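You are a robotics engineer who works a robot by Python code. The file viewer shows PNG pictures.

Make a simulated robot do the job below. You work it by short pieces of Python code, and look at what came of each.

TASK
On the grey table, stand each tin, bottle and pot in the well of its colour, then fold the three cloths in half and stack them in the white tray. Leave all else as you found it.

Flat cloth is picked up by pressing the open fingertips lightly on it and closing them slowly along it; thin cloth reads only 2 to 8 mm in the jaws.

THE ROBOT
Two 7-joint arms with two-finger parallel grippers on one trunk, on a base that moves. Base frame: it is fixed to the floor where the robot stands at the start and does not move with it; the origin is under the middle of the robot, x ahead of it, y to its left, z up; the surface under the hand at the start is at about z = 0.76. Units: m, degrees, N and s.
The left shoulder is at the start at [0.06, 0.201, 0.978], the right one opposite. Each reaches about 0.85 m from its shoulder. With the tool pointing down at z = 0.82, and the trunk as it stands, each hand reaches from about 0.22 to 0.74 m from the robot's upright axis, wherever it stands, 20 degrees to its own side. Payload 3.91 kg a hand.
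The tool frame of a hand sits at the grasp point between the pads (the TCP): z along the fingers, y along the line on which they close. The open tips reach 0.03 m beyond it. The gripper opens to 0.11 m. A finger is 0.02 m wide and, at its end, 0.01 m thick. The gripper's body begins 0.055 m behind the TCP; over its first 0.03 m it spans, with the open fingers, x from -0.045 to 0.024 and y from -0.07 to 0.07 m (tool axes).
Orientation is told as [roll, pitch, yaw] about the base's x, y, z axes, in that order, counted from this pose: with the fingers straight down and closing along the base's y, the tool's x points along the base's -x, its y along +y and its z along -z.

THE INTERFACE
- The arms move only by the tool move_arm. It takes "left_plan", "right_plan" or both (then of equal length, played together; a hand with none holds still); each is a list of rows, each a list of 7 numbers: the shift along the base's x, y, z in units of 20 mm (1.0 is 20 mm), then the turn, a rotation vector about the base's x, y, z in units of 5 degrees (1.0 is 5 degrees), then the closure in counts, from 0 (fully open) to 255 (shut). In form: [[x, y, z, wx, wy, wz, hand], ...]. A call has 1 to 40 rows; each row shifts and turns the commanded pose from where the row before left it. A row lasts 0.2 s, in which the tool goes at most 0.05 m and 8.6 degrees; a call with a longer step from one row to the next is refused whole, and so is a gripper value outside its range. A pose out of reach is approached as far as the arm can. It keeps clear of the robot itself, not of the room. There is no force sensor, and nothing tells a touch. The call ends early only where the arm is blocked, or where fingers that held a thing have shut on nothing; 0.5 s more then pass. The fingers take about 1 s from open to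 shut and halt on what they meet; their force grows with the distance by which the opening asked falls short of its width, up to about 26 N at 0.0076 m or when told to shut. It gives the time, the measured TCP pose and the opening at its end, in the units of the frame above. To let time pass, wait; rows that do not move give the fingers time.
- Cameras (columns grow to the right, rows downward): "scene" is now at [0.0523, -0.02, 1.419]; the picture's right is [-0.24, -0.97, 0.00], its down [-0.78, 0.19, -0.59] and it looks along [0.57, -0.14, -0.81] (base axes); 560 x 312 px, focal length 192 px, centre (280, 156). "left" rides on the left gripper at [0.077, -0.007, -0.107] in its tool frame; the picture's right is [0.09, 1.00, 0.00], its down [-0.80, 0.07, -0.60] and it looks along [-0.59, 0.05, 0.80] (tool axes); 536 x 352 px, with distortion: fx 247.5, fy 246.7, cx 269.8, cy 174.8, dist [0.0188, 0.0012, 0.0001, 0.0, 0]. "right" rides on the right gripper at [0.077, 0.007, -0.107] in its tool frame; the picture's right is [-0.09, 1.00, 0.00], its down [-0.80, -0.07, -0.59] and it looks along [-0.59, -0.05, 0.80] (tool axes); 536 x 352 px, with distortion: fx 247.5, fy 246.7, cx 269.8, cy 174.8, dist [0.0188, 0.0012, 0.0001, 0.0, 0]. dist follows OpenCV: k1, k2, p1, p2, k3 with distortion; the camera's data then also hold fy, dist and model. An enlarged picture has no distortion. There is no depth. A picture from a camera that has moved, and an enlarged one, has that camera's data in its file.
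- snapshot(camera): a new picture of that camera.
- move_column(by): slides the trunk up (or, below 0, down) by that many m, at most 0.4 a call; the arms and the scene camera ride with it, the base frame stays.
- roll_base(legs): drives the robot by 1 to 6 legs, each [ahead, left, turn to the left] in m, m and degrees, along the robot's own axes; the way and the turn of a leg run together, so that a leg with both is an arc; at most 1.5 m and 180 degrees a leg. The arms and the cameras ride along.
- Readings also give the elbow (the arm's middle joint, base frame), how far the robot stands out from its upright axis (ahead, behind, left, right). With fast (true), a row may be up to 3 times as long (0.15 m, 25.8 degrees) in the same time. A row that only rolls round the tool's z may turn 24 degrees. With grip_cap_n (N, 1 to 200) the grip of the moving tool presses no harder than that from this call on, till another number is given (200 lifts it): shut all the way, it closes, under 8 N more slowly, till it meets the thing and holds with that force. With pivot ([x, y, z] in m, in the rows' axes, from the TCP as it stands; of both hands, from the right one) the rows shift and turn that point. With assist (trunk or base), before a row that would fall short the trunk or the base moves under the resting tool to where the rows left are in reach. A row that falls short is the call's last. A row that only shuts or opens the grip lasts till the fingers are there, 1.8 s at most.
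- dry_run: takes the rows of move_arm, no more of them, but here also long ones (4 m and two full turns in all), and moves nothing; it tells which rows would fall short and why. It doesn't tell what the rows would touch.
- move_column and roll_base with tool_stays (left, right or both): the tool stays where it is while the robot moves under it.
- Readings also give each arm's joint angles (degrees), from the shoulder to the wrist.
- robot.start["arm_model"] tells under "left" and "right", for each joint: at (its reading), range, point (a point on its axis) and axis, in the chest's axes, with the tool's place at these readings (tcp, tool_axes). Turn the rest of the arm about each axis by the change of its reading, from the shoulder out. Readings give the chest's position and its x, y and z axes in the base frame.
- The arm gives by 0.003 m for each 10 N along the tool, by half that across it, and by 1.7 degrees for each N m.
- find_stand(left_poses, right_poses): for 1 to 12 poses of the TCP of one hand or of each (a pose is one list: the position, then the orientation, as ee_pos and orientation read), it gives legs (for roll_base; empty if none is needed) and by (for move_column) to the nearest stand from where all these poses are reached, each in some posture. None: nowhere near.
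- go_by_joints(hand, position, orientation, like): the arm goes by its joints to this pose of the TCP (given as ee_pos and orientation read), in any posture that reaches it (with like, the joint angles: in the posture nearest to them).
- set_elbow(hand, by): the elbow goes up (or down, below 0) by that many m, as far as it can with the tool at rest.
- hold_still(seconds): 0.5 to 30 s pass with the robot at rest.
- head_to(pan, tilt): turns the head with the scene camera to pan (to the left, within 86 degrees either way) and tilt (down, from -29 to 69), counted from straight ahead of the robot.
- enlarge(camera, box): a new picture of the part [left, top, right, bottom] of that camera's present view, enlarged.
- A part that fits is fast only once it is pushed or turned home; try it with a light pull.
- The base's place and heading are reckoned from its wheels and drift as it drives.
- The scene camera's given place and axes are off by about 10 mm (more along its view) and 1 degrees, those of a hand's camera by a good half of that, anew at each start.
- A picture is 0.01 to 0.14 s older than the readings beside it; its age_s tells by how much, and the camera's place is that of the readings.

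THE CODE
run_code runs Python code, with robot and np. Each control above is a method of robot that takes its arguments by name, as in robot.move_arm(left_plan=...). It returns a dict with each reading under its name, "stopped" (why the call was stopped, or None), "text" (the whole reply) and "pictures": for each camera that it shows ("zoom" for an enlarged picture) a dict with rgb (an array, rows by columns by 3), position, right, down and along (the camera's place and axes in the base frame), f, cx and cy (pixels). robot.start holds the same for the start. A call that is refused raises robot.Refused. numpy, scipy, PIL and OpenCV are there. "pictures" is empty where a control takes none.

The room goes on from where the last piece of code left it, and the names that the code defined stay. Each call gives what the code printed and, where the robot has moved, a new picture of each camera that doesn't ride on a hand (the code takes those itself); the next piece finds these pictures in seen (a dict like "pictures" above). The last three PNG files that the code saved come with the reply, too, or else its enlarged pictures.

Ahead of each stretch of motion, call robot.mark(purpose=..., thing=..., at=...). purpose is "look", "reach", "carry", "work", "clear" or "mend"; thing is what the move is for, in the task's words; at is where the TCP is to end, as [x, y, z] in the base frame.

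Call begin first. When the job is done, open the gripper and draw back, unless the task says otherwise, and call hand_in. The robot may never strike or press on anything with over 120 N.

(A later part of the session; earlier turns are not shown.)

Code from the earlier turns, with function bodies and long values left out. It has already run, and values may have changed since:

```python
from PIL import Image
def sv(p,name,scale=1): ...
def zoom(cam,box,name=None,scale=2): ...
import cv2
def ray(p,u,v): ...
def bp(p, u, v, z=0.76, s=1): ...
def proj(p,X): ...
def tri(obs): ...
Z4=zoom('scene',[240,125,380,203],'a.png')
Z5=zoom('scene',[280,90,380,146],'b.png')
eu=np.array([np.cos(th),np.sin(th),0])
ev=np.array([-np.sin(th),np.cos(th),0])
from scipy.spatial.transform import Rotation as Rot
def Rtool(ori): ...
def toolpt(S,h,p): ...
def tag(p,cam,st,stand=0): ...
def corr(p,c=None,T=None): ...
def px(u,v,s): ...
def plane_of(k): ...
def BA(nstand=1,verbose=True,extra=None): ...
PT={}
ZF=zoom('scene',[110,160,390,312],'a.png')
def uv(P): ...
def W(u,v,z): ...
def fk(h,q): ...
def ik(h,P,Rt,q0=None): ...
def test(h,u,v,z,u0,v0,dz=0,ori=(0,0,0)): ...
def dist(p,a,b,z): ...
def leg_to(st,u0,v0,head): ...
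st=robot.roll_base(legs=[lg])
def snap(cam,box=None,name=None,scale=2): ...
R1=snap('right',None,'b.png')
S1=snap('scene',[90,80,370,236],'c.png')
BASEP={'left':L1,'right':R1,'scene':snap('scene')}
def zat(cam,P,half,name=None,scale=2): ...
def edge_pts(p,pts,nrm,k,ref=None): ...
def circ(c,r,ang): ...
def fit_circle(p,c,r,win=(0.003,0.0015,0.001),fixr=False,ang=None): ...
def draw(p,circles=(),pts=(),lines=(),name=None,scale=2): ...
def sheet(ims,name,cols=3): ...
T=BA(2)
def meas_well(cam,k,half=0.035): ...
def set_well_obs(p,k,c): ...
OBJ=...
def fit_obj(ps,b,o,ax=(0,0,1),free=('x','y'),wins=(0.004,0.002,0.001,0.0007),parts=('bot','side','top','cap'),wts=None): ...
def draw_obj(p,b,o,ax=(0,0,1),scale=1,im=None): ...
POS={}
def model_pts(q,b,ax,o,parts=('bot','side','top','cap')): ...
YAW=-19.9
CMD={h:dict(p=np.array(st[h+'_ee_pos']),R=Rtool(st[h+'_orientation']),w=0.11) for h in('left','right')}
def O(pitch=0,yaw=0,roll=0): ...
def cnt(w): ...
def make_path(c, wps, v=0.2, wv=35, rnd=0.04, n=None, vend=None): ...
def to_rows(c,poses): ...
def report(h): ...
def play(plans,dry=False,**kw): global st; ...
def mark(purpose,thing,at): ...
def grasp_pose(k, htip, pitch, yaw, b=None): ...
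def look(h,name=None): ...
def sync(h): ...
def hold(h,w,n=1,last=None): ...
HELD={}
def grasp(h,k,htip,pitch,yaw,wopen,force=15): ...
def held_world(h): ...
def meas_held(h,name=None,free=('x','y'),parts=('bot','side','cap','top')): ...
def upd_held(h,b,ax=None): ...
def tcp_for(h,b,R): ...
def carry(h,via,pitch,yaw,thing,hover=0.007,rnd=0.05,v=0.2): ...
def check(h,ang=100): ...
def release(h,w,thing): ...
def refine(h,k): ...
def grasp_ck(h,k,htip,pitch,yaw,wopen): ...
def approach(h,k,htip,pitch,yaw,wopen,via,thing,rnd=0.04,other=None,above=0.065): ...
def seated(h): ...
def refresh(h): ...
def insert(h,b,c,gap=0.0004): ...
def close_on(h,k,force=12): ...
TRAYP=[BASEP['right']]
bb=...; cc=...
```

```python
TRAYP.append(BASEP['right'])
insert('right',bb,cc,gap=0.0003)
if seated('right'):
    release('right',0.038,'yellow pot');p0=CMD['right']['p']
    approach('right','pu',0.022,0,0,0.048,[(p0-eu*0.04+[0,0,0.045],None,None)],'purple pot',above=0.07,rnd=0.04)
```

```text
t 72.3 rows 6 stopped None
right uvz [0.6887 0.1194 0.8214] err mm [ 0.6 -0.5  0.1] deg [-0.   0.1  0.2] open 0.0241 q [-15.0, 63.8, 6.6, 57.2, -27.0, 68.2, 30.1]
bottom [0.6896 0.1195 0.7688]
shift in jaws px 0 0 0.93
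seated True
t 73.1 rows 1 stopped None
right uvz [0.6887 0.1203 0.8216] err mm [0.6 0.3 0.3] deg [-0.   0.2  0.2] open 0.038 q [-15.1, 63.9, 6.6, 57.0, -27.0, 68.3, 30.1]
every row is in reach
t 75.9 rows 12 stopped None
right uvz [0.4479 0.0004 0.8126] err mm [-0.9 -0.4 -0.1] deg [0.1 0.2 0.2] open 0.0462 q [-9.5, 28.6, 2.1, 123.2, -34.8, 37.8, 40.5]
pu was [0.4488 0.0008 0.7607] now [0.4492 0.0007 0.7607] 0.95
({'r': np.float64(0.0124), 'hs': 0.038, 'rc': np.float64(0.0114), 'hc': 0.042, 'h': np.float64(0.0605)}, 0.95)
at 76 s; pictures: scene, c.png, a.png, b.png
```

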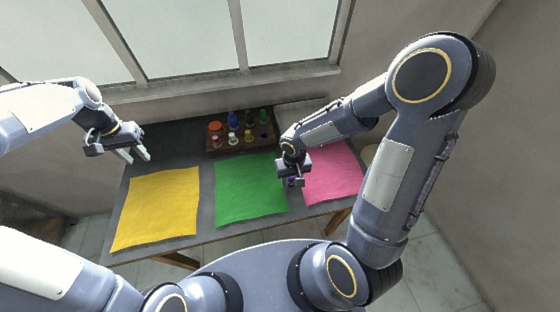

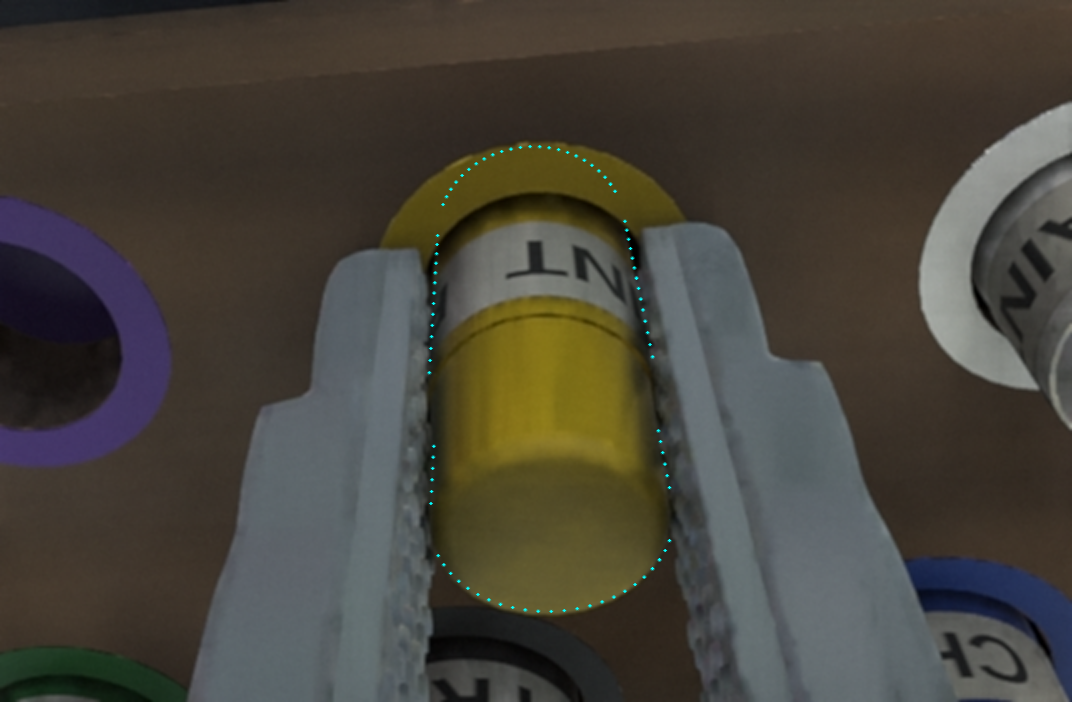

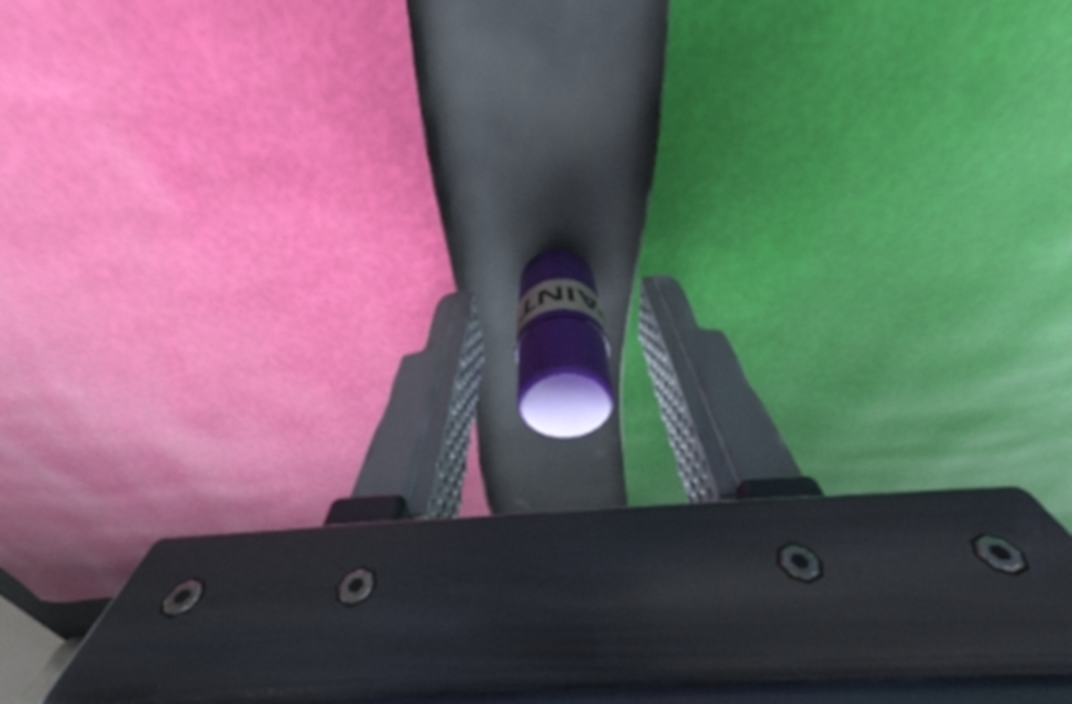

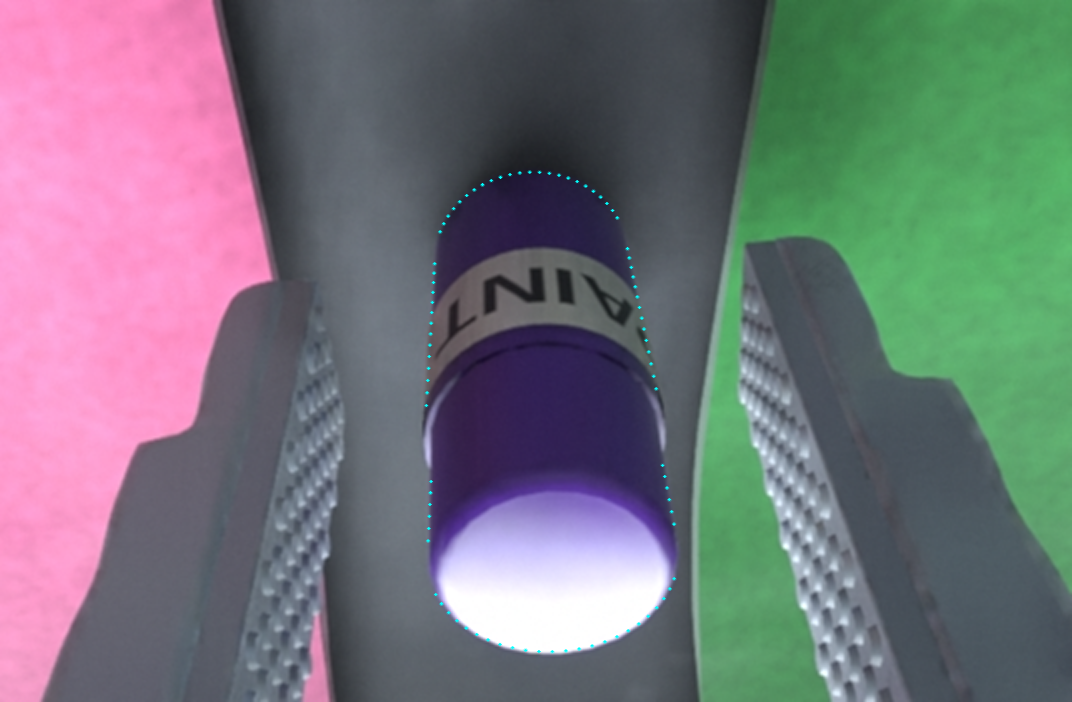

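```python
PT['w_pu']=PT['w_pu']-W(0.0005,0,0)
if close_on('right','pu'):
    carry('right',[(0.455,0.002,0.812,0),(0.688,0.053,0.818,0)],0,0,'purple pot',rnd=0.035)
    bb,cc=check('right');HELD['right']['ref']=BASEP['right']
```

```text
t 78.0 rows 1 stopped None
right uvz [ 0.4483 -0.      0.8125] err mm [ 0.4 -0.4 -0.1] deg [ 0.   0.2 -0.1] open 0.0241 q [-9.7, 28.6, 1.9, 123.1, -34.9, 37.8, 40.9]
base in tool [-0.0011  0.0007  0.0518]
held: pred [ 0.4492 -0.      0.7607] meas [ 0.4494 -0.      0.7607] tilt deg [ 0. -0.] 0.8
every row is in reach
t 80.4 rows 10 stopped None
right uvz [0.6878 0.0543 0.8439] err mm [-0.   1.  -0.7] deg [-0.1  0.2 -0.1] open 0.0239 q [-9.5, 57.1, 6.7, 62.0, -27.1, 68.4, 25.0]
held: pred [0.6889 0.0542 0.7921] meas [0.6888 0.0545 0.7921] tilt deg [0.  0.1] 0.65
held: pred [0.6889 0.0542 0.7921] meas [0.6886 0.0546 0.7921] tilt deg [ 1.3 -0.9] 0.84
well [0.6893 0.0542 0.7858] 0.97 prior [0.6891 0.0533 0.7858] need mm [ 0.5 -0.4 -6.3]
   w_ye offset mm [0.  1.3 0. ] 0.0203 0.75
at 80 s; pictures: scene, c.png, a.png, b.png
```

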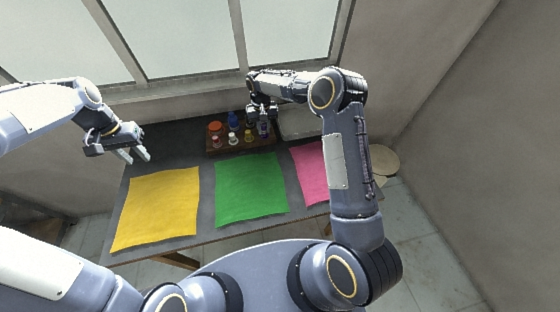

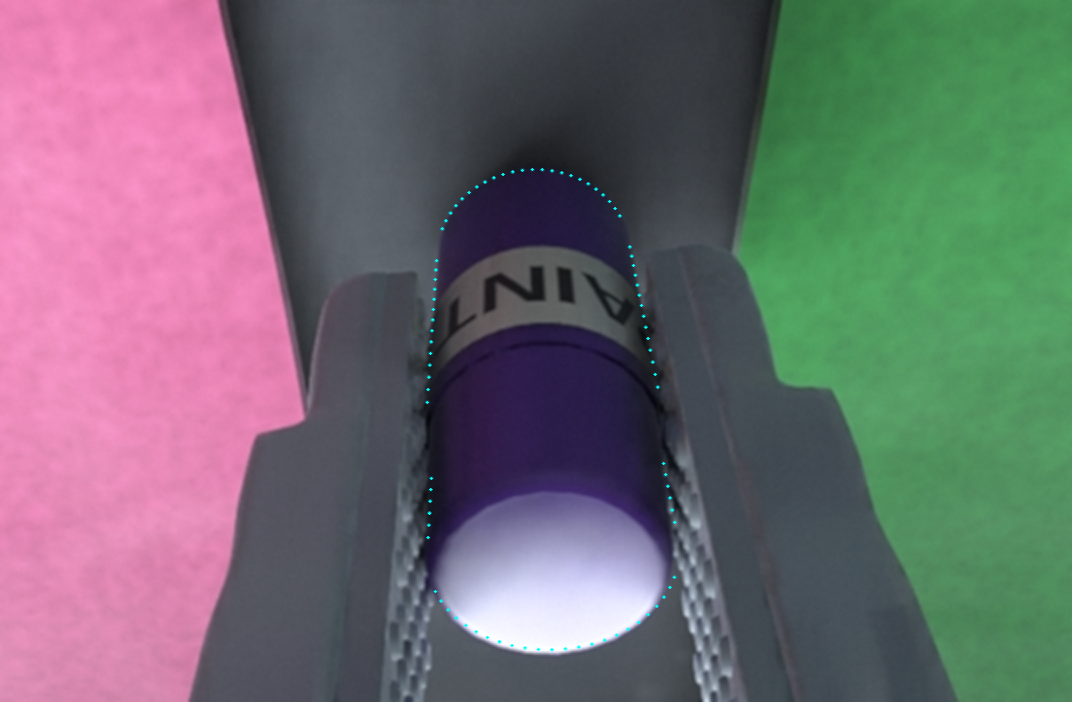

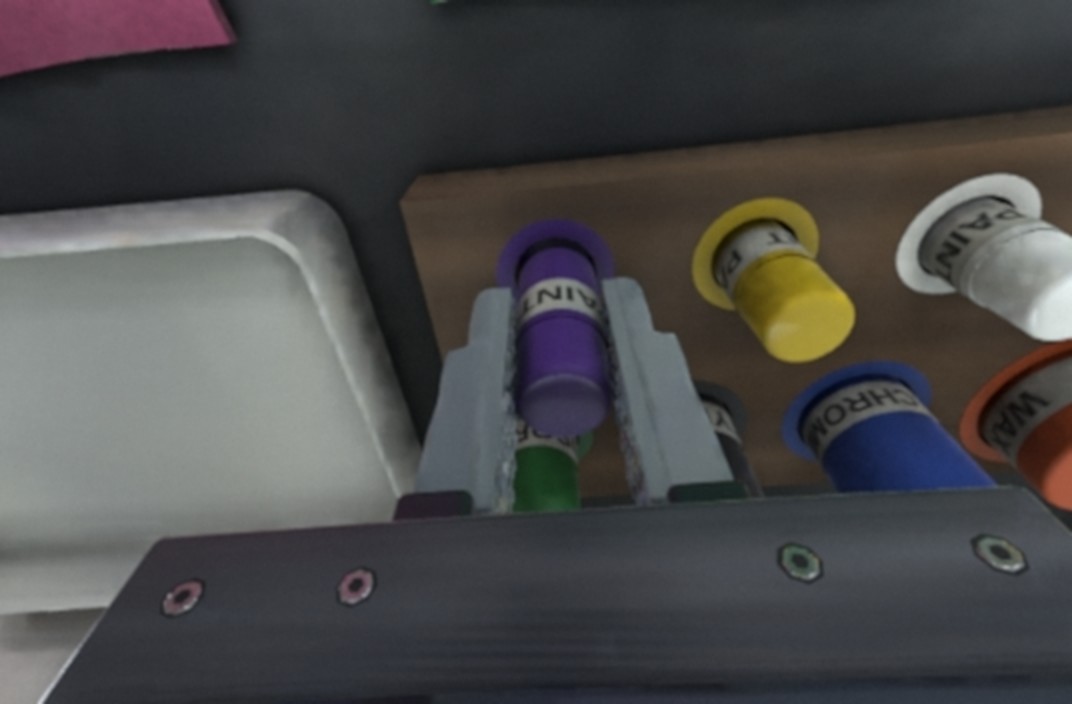

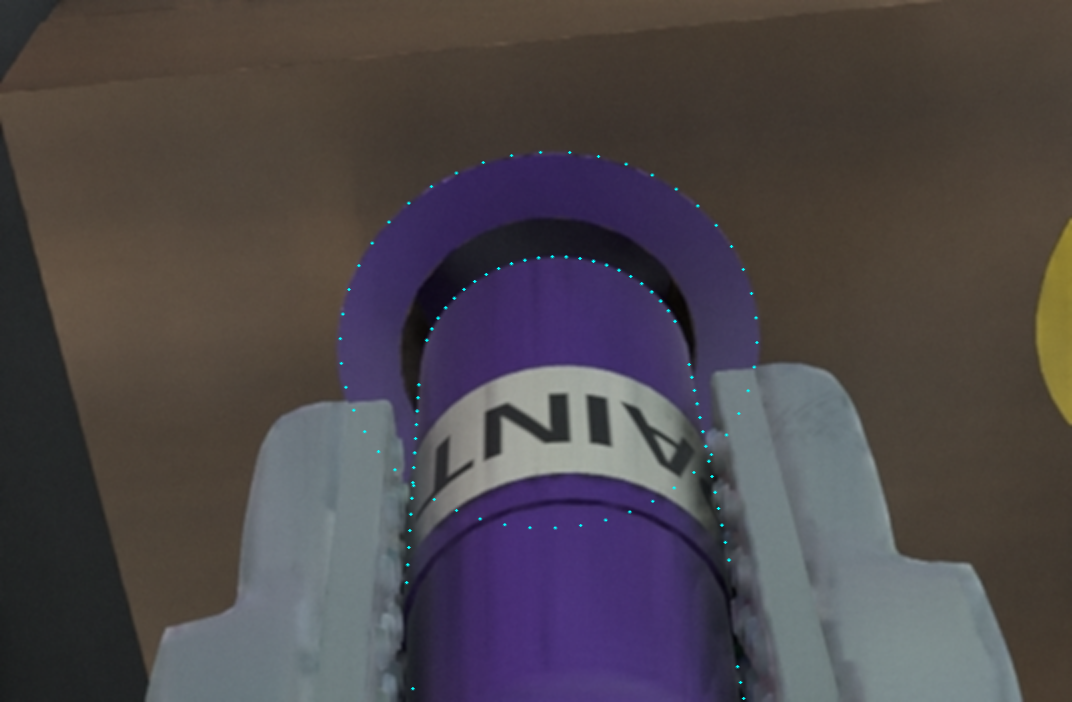

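```python
TRAYP.append(BASEP['right'])
insert('right',bb,cc,gap=0.0003)
if seated('right'): release('right',0.038,'purple pot')
look('right');look('left')
def ortho(p,u0,u1,v0,v1,z,res=0.0005,grid=0.05,name=None,T=None):
    q=corr(p,T=T);us=np.arange(u1,u0,-res);vs=np.arange(v1,v0,-res);U,V=np.meshgrid(us,vs,indexing='ij')
    X=U[...,None]*eu+V[...,None]*ev+np.array([0,0,z]);xy=proj(q,X.reshape(-1,3)).reshape(*U.shape,2).astype(np.float32)
    im=cv2.remap(p['rgb'].astype(np.uint8),xy[...,0],xy[...,1],cv2.INTER_CUBIC);raw=im.copy()
    if grid:
        for u in np.arange(np.ceil(u0/grid)*grid,u1,grid):
            y=int(round((u1-u)/res));im[y:y+1,::4]=(255,255,255);cv2.putText(im,'%.2f'%u,(2,y-2),0,0.4,(255,255,255),1,cv2.LINE_AA)
        for v in np.arange(np.ceil(v0/grid)*grid,v1,grid):
            x=int(round((v1-v)/res));im[::4,x:x+1]=(255,255,255);cv2.putText(im,'%.2f'%v,(x+2,12),0,0.4,(255,255,255),1,cv2.LINE_AA)
    if name: Image.fromarray(im).save(name)
    return im if grid else raw
pg=zat('scene',W(0.48,0.155,0.765),0.17);py=zat('scene',W(0.48,0.46,0.765),0.2)
sheet([ortho(py,0.31,0.65,0.30,0.64,0.765),ortho(pg,0.31,0.65,-0.01,0.33,0.765)],'a.png',2)
T0=T[0]
sheet([ortho(Z4,0.31,0.65,-0.33,0.01,0.765,T=T0),ortho(Z5,0.62,0.92,-0.36,0.02,0.80,T=T0)],'b.png',2)
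sheet([ortho(R1,0.62,0.92,-0.36,0.02,0.80),ortho(S1,0.62,0.92,-0.36,0.02,0.80)],'c.png',2)
```

```text
t 81.9 rows 6 stopped None
right uvz [0.6885 0.053  0.8206] err mm [ 0.2 -0.9  0.1] deg [-0.1  0.2 -0.1] open 0.0239 q [-8.9, 59.0, 6.1, 62.7, -27.4, 65.7, 25.2]
bottom [0.6896 0.0529 0.7688]
shift in jaws px 0 0 0.99
seated True
t 82.7 rows 1 stopped None
right uvz [0.6885 0.0537 0.8208] err mm [ 0.2 -0.2  0.3] deg [-0.1  0.3 -0.1] open 0.038 q [-8.9, 59.1, 6.1, 62.6, -27.4, 65.9, 25.2]
at 83 s; pictures: scene, a.png, b.png, c.png
```

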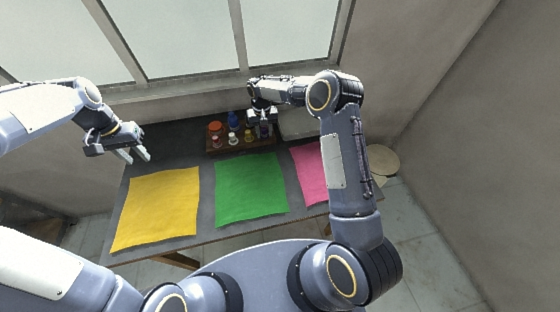

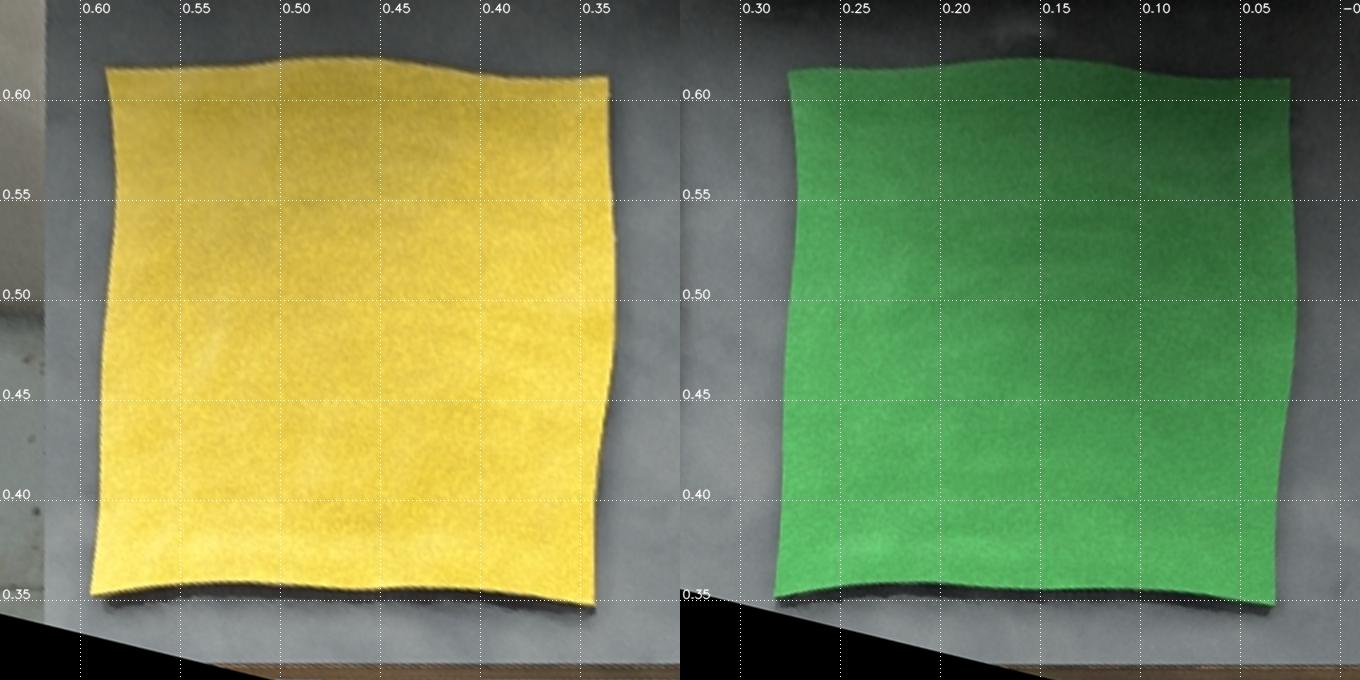

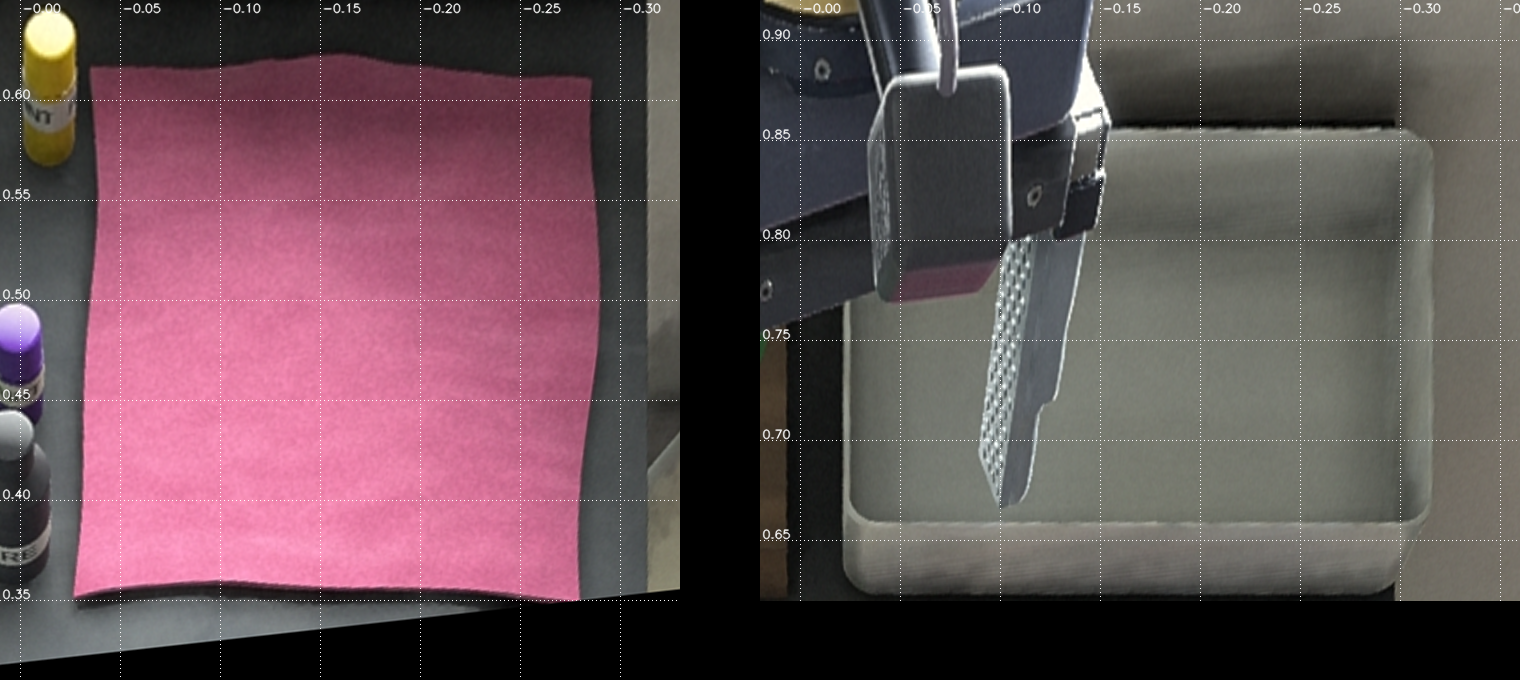

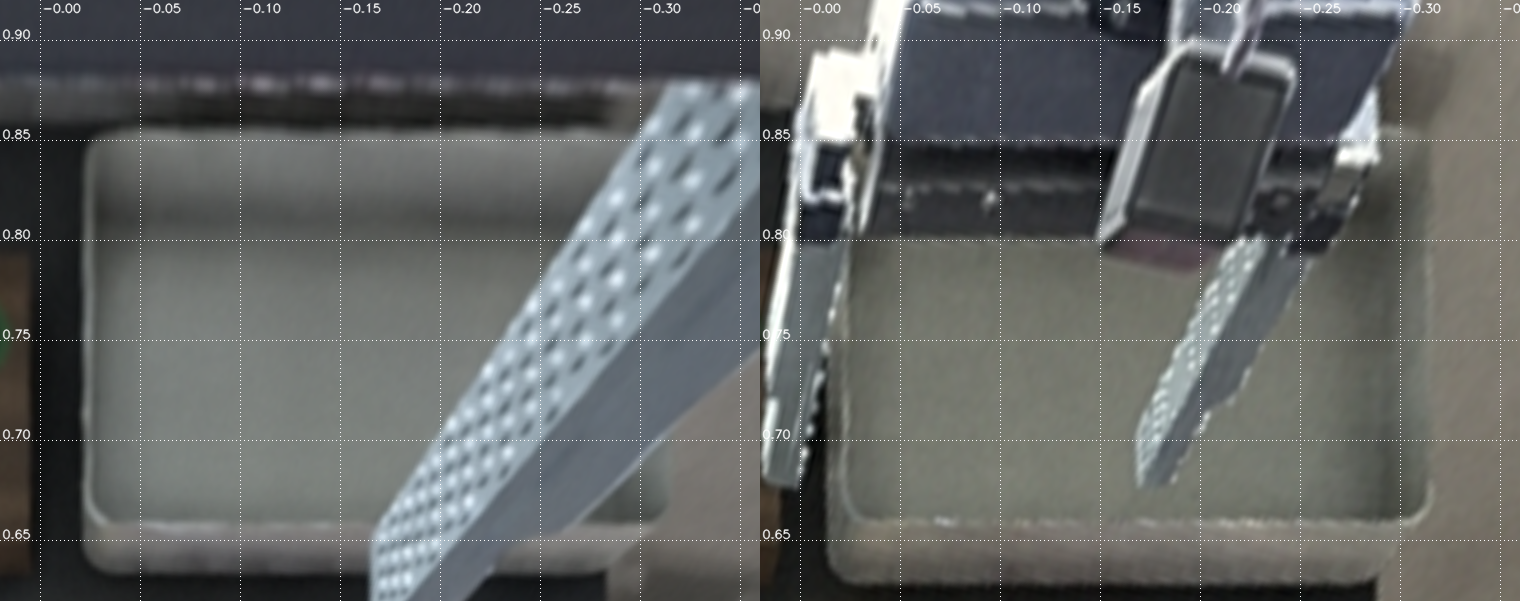

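```python
q=corr(ZF)
for u,v in ((215,520),(325,470),(400,430),(500,385),(600,352),(720,330),(850,332)):
    print((u,v),[bp(q,u,v,z,2)[:2].round(2) for z in (0,0.15,0.3)])
def RC(h,lean): # closing along u, camera outboard, fingers leaning away from the robot
    return Rot.from_rotvec(-np.radians(lean)*ev).as_matrix()@O(0,-90 if h=='left' else 90)
Rz0=Rot.from_euler('z',-YAW,degrees=True).as_matrix()
def seq(h,pts,u0,v0,dz=0,q0=None):
    q=np.array(st[h+'_joint angles']) if q0 is None else q0;out=[]
    for u,v,z,lean in pts:
        R=Rz0@RC(h,lean);P=np.array([u-u0,v-v0,z-0.9774-dz])-0.03*R[:,2]
        q,e=ik(h,P,R,q);print('  ',h,(u,round(v,3),z,lean),q.round(0),round(e,1))
for u0,v0 in ((0.0865,0.153),(0.06,0.35),(0.06,-0.08)):
    print(u0,v0)
    vc={0.153:0.153,0.35:0.463,-0.08:-0.158}[v0]
    for h,s in (('left',1),('right',-1)):
        pts=[(0.484,vc+s*0.105,0.76,0),(0.484,vc+s*0.105,0.93,0)]
        if v0<0: pts+=[(0.66,-0.169+s*0.105,0.94,25),(0.835,-0.169+s*0.105,0.92,45),(0.835,-0.169+s*0.105,0.87,45),(0.735,-0.169+s*0.105,0.775,45)]
        seq(h,pts,u0,v0)
```

```text
(215, 520) [array([0.25, 0.64]), array([0.23, 0.57]), array([0.21, 0.5 ])]
(325, 470) [array([0.28, 0.48]), array([0.26, 0.43]), array([0.23, 0.37])]
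(400, 430) [array([0.31, 0.36]), array([0.28, 0.32]), array([0.26, 0.28])]
(500, 385) [array([0.34, 0.2 ]), array([0.31, 0.18]), array([0.28, 0.15])]
(600, 352) [array([0.35, 0.03]), array([0.32, 0.02]), array([0.29, 0.02])]
(720, 330) [array([ 0.34, -0.18]), array([ 0.31, -0.16]), array([ 0.28, -0.15])]
(850, 332) [array([ 0.28, -0.39]), array([ 0.26, -0.35]), array([ 0.23, -0.32])]
0.0865 0.153
   left (0.484, 0.258, 0.76, 0) [ -8.  40.  10. 114. -42.  40. -39.] 0.0
   left (0.484, 0.258, 0.93, 0) [-10.  21.  18. 104. -26.  68. -50.] 0.0
   right (0.484, 0.048, 0.76, 0) [  3.  42.  23. 114. -52.  46. -31.] 0.0
   right (0.484, 0.048, 0.93, 0) [  3.  23.  34. 104. -32.  71. -45.] 0.0
0.06 0.35
   left (0.484, 0.568, 0.76, 0) [  8.  35.   8. 112. -40.  41. -59.] 0.0
   left (0.484, 0.568, 0.93, 0) [  5.  16.  15. 102. -26.  68. -69.] 0.0
   right (0.484, 0.358, 0.76, 0) [-11.  54.  24.  99. -49.  53. -23.] 0.0
   right (0.484, 0.358, 0.93, 0) [-13.  39.  34.  90. -36.  76. -32.] 0.0
0.06 -0.08
   left (0.484, -0.053, 0.76, 0) [-17.  48.  11. 103. -39.  45. -34.] 0.0
   left (0.484, -0.053, 0.93, 0) [-19.  32.  18.  93. -27.  71. -42.] 0.0
   left (0.66, -0.064, 0.94, 25) [-21.  43.  11.  77. -45.  56. -42.] 0.0
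   left (0.835, -0.064, 0.92, 45) [-19.  63.   4.  49. -55.  40. -44.] 0.0
   left (0.835, -0.064, 0.87, 45) [-19.  66.   1.  52. -57.  34. -38.] 0.0
   left (0.735, -0.064, 0.775, 45) [ -20.   62.   -0.   83. -101.   28.   14.] 0.0
   right (0.484, -0.263, 0.76, 0) [ 14.  38.  22. 112. -49.  46. -46.] 0.0
   right (0.484, -0.263, 0.93, 0) [ 13.  20.  31. 102. -31.  71. -59.] 0.0
   right (0.66, -0.274, 0.94, 25) [  9.  31.  26.  86. -48.  52. -57.] 0.0
   right (0.835, -0.274, 0.92, 45) [  5.  52.  19.  61. -61.  34. -56.] 0.0
   right (0.835, -0.274, 0.87, 45) [  5.  55.  15.  63. -64.  28. -50.] 0.0
   right (0.735, -0.274, 0.775, 45) [  21.   55.   29.   92. -120.   32.   -2.] 0.0
at 83 s; pictures: none, as the robot has not moved
```

```python
def mask_of(im,col):
    hsv=cv2.cvtColor(im,cv2.COLOR_RGB2HSV);H,S_,V=[hsv[...,i].astype(int) for i in range(3)]
    m={'g':(H>50)&(H<80)&(S_>70)&(V>45),'y':(H>17)&(H<34)&(S_>90)&(V>80),'p':((H>155)|(H<3))&(S_>60)&(V>60)}[col]
    return m
def cloth_stats(p,col,u0,u1,v0,v1,z=0.765,T=None):
    im=ortho(p,u0,u1,v0,v1,z,grid=0,T=T);m=mask_of(im,col);n,lab,stt,cen=cv2.connectedComponentsWithStats(m.astype(np.uint8));i=1+np.argmax(stt[1:,4])
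    ys,xs=np.nonzero(lab==i);U=u1-ys*0.0005;V=v1-xs*0.0005
    print(col,'centre',round(U.mean(),4),round(V.mean(),4),'size',round(U.std()*12**.5,4),round(V.std()*12**.5,4),'area',round(len(U)*0.0005**2,4),'u',U.min().round(3),U.max().round(3),'v',V.min().round(3),V.max().round(3))
    return U.mean(),V.mean()
cg=cloth_stats(pg,'g',0.31,0.65,-0.01,0.33);cloth_stats(py,'y',0.31,0.65,0.30,0.64);cloth_stats(Z4,'p',0.31,0.65,-0.33,0.01,T=T0)
SG={'left':1,'right':-1};HW=0.105;ZP=0.7615;WO=0.06
def tipw(h,u,v,z,lean=0,w=None):
    R=RC(h,lean);return (W(u,v,z)-0.03*R[:,2],R,w)
def both(wl,wr,**kw):
    for h in SG: sync(h)
    n=max(len(make_path(CMD['left'],wl,**kw)),len(make_path(CMD['right'],wr,**kw)))
    return {'left':make_path(CMD['left'],wl,n=n,**kw),'right':make_path(CMD['right'],wr,n=n,**kw)}
def extend(pl,wl,wr,**kw):
    c={h:dict(zip('pRw',pl[h][-1])) for h in SG}
    n=max(len(make_path(c['left'],wl,**kw)),len(make_path(c['right'],wr,**kw)))
    return {'left':pl['left']+make_path(c['left'],wl,n=n,**kw),'right':pl['right']+make_path(c['right'],wr,n=n,**kw)}
uc,vc=0.485,0.1525
sync('right');p0=CMD['right']['p']
pl=both([tipw('left',uc,vc+HW,0.84,0,WO),tipw('left',uc,vc+HW,ZP+0.006,0,WO)],
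        [(p0-eu*0.035+[0,0,0.06],None,None),tipw('right',uc,vc-HW,0.83,0,WO),tipw('right',uc,vc-HW,ZP+0.006,0,WO)],rnd=0.035,wv=38)
pl=extend(pl,[tipw('left',uc,vc+HW,ZP)],[tipw('right',uc,vc-HW,ZP)],v=0.03)
r=play(pl,dry=True)
if 'every row' in r['text']:
    mark('reach','green cloth',tipw('right',uc,vc-HW,ZP)[0]);play(pl)
    look('left','a.png');look('right','b.png');zat('scene',W(0.55,0.15,0.78),0.22,'c.png')
```

```text
g centre 0.4854 0.1514 size 0.262 0.2509 area 0.0659 u 0.347 0.622 v 0.022 0.283
y centre 0.486 0.462 size 0.2621 0.2519 area 0.0662 u 0.347 0.622 v 0.332 0.594
p centre 0.4854 -0.1591 size 0.2619 0.2525 area 0.0663 u 0.349 0.623 v -0.29 -0.026
every row is in reach
t 87.2 rows 21 stopped None
left uvz [0.484  0.257  0.7939] err mm [-1.  -0.5  2.4] deg [-0.1  0.  -0.2] open 0.0601 q [-11.3, 38.5, 5.8, 114.5, -37.8, 39.3, -41.8]
right uvz [0.4849 0.0469 0.794 ] err mm [-0.1 -0.6  2.5] deg [-0.   0.1  0.2] open 0.0601 q [0.1, 40.5, 20.3, 114.0, -48.7, 45.2, -33.6]
at 87 s; pictures: scene, a.png, b.png, c.png
```

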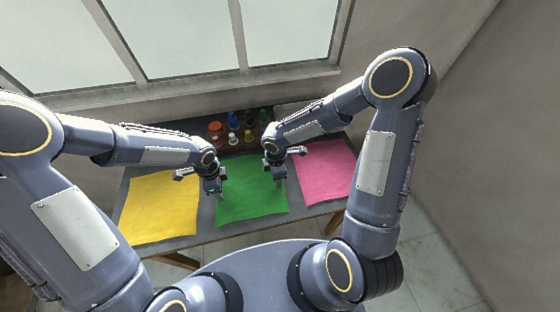

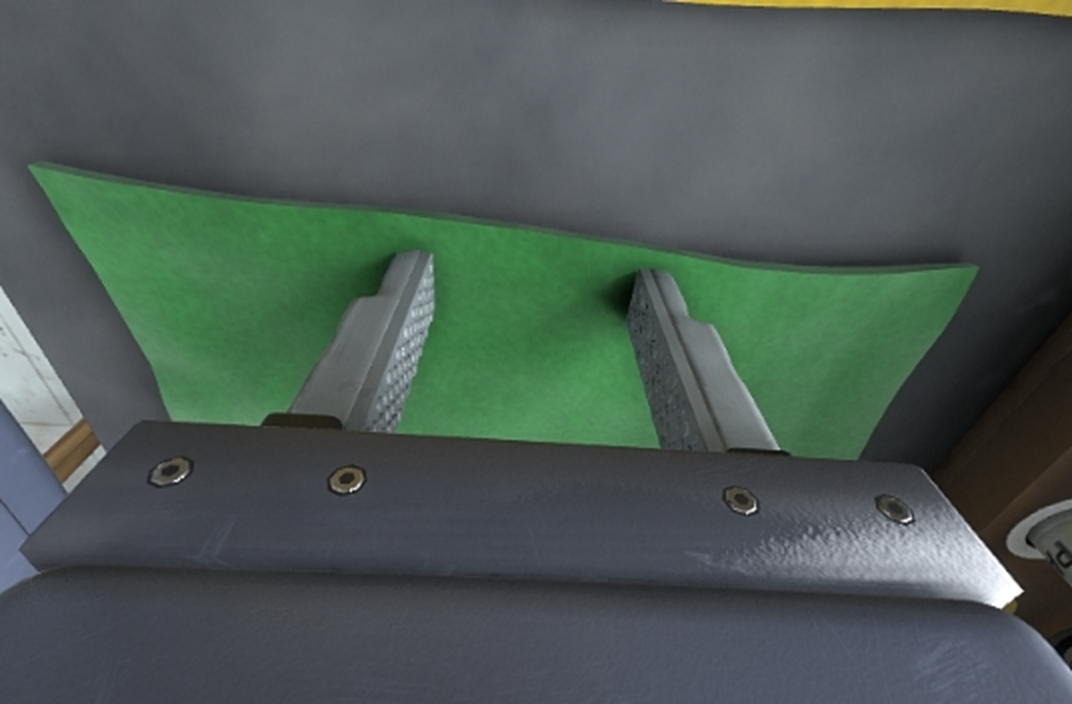

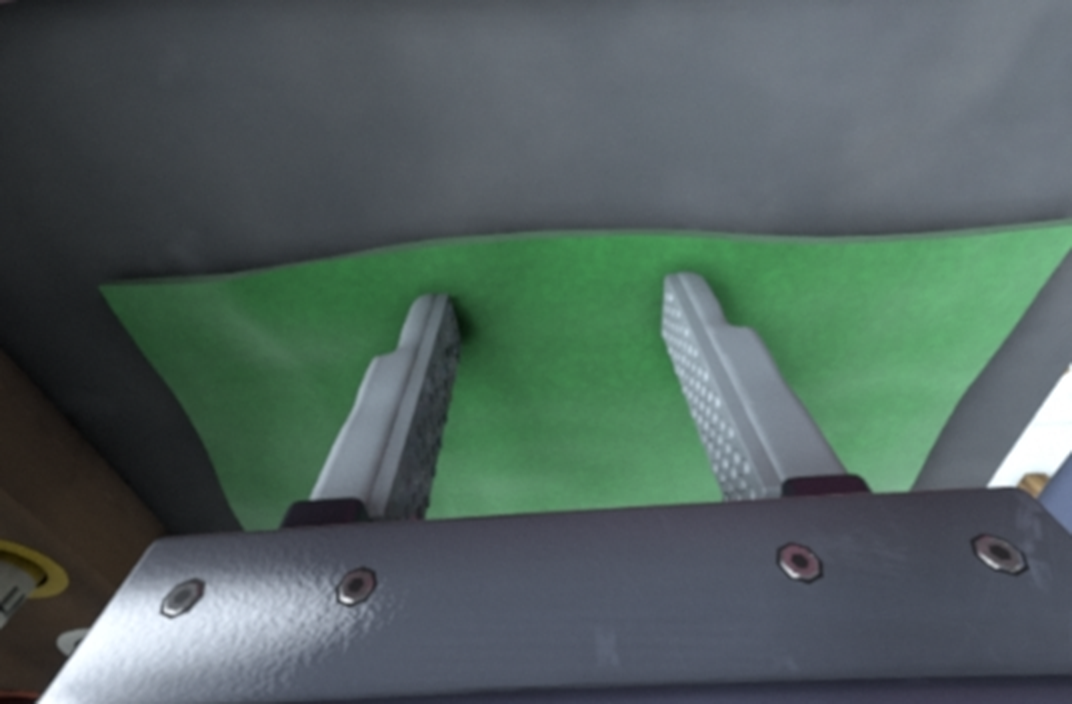

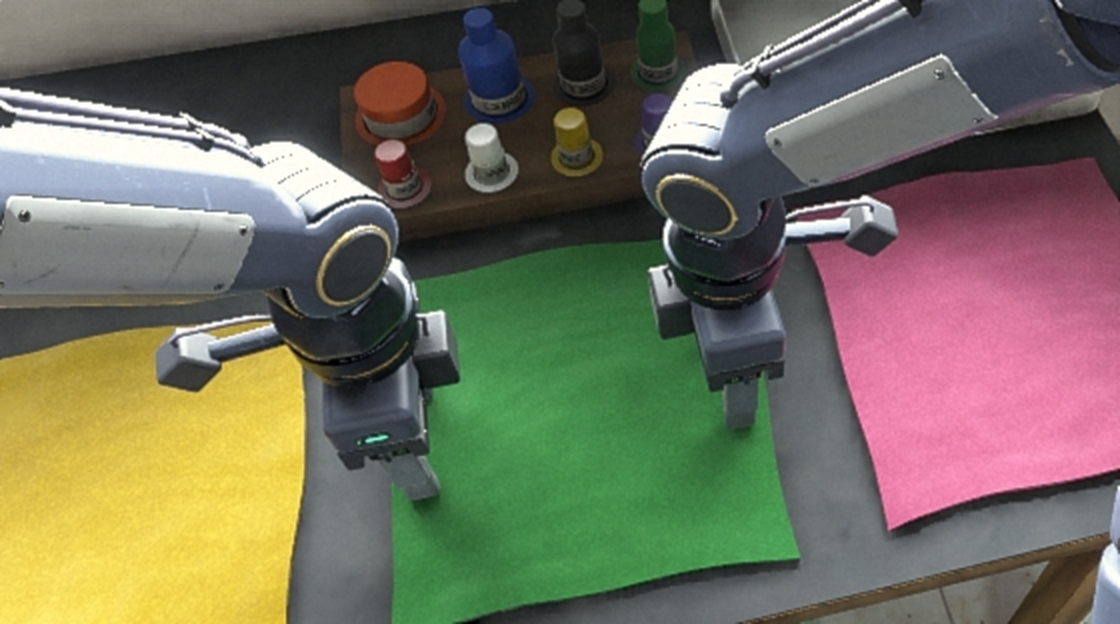

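```python
def pinch(up=0.0008):
    ws=list(np.linspace(WO,0.014,9)[1:])+[0,0,0];pl={}
    for h in SG:
        c=CMD[h];pl[h]=[(c['p']+[0,0,up*min(1,(i+1)/8)],c['R'],w) for i,w in enumerate(ws)]
    play(pl,grip_cap_n=200)
mark('work','green cloth',CMD['right']['p']);pinch()
look('left','a.png');look('right','b.png');zat('scene',W(0.5,0.15,0.78),0.18,'c.png');
```

```text
t 95.5 rows 11 stopped None
left uvz [0.4828 0.2565 0.7946] err mm [-2.2 -1.   2.3] deg [-0.   0.  -0.3] open 0.0078 q [-11.5, 38.3, 5.9, 114.7, -37.8, 39.4, -41.6]
right uvz [0.4863 0.0469 0.7943] err mm [ 1.3 -0.6  2. ] deg [0.1 0.1 0. ] open 0.0065 q [0.2, 40.5, 20.4, 113.8, -48.5, 45.3, -33.8]
at 96 s; pictures: scene, a.png, b.png, c.png
```

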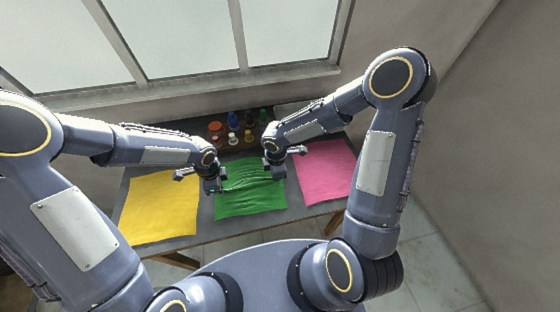

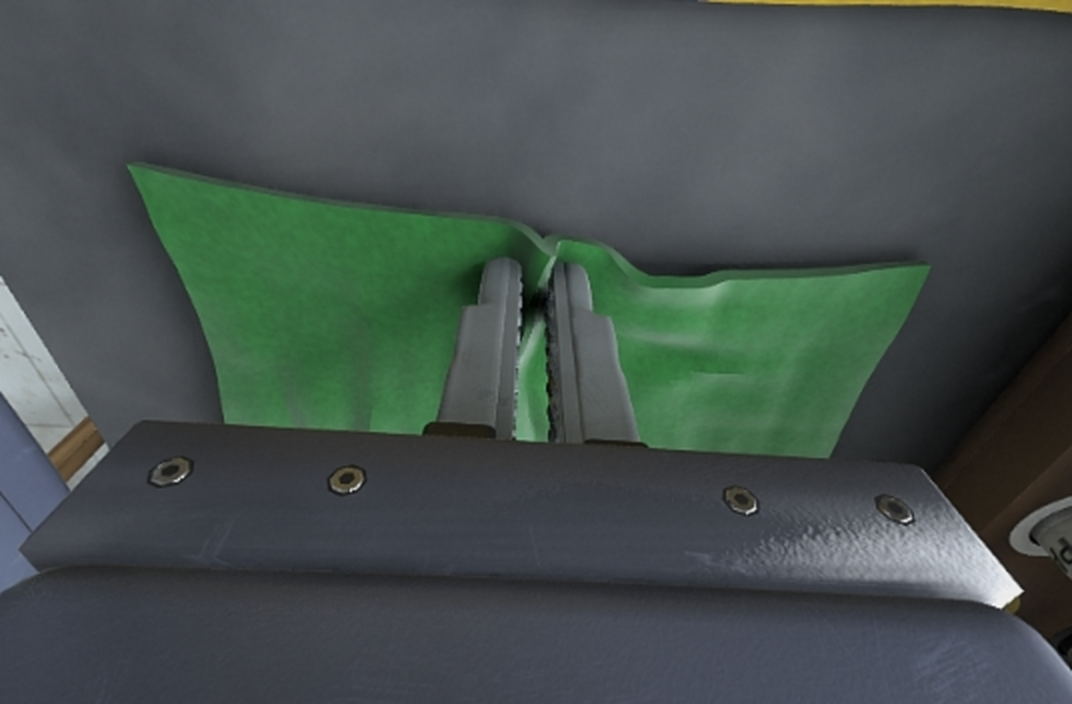

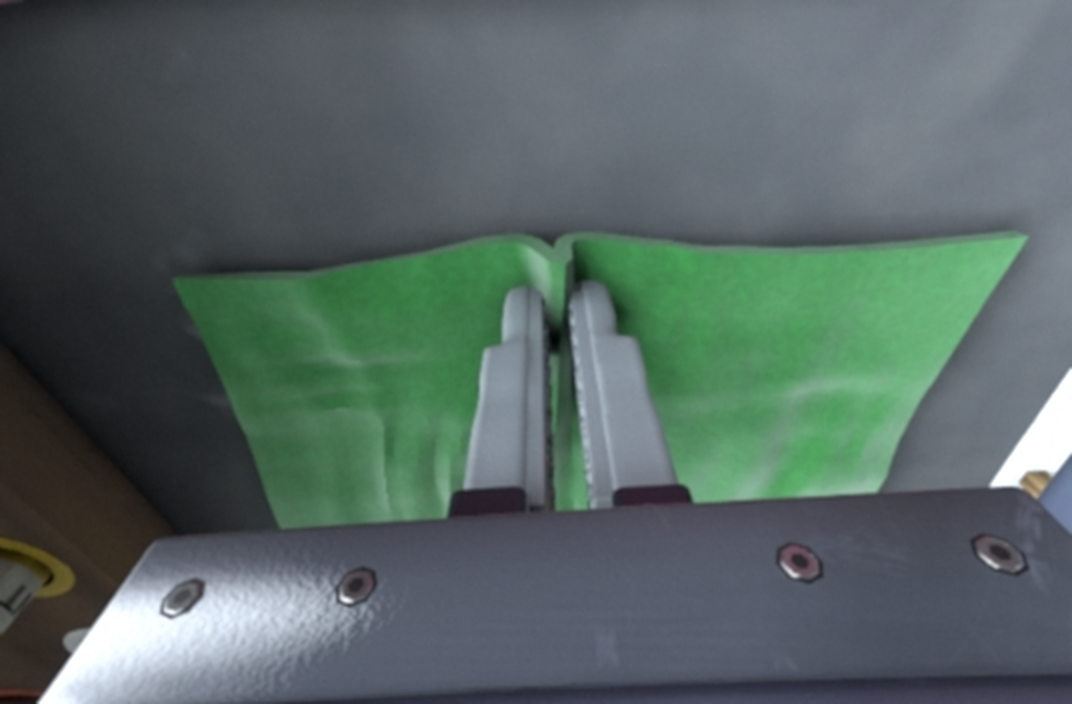

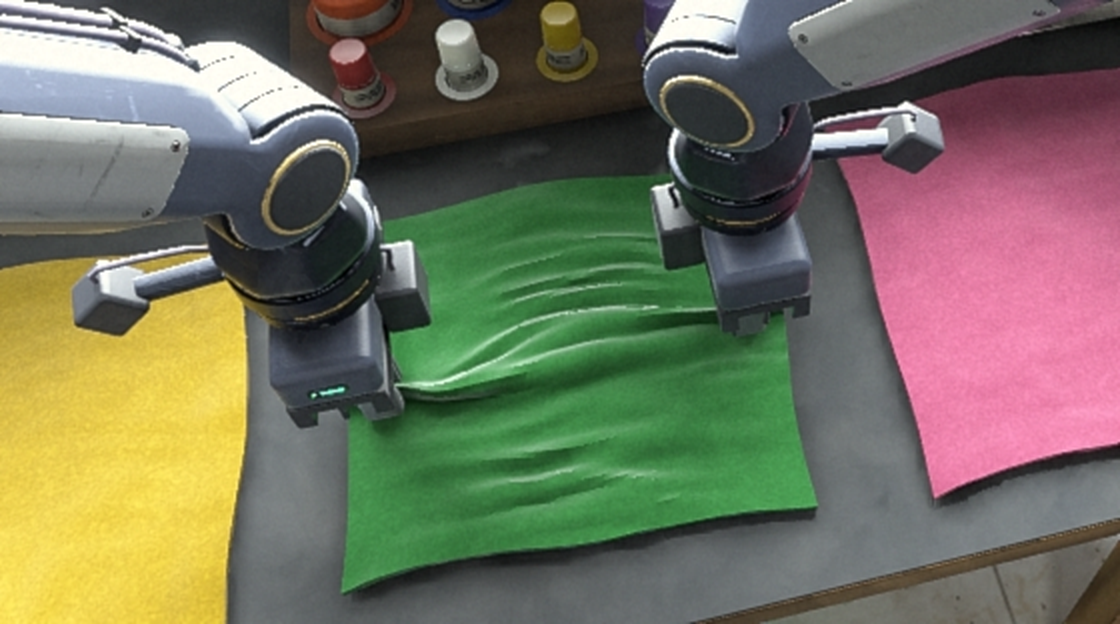

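```python
def both(wl,wr,resync=True,**kw):
    if resync:
        for h in SG: sync(h)
    n=max(len(make_path(CMD['left'],wl,**kw)),len(make_path(CMD['right'],wr,**kw)))
    return {'left':make_path(CMD['left'],wl,n=n,**kw),'right':make_path(CMD['right'],wr,n=n,**kw)}
def pair(pts,hw=HW,**kw):
    return both(*[[tipw(h,u,v+SG[h]*hw,z,lean,w) for u,v,z,lean,w in pts] for h in SG],**kw)
pl=pair([(0.485,vc,0.925,0,None)],resync=False,v=0.1)
mark('work','green cloth',pl['right'][-1][0]);play(pl)
look('left','a.png');look('right','b.png');zat('scene',W(0.5,0.15,0.86),0.18,'c.png');
```

```text
t 98.8 rows 11 stopped None
left uvz [0.485  0.258  0.9541] err mm [ 0.   0.5 -0.9] deg [-0.1  0.1 -0.2] open 0.0046 q [-12.6, 20.5, 14.2, 105.0, -24.9, 66.5, -51.3]
right uvz [0.4851 0.0471 0.955 ] err mm [ 0.1 -0.4 -0. ] deg [0.  0.3 0. ] open 0.0059 q [1.0, 23.1, 31.9, 104.4, -31.2, 69.8, -45.7]
at 100 s; pictures: scene, a.png, b.png, c.png
```

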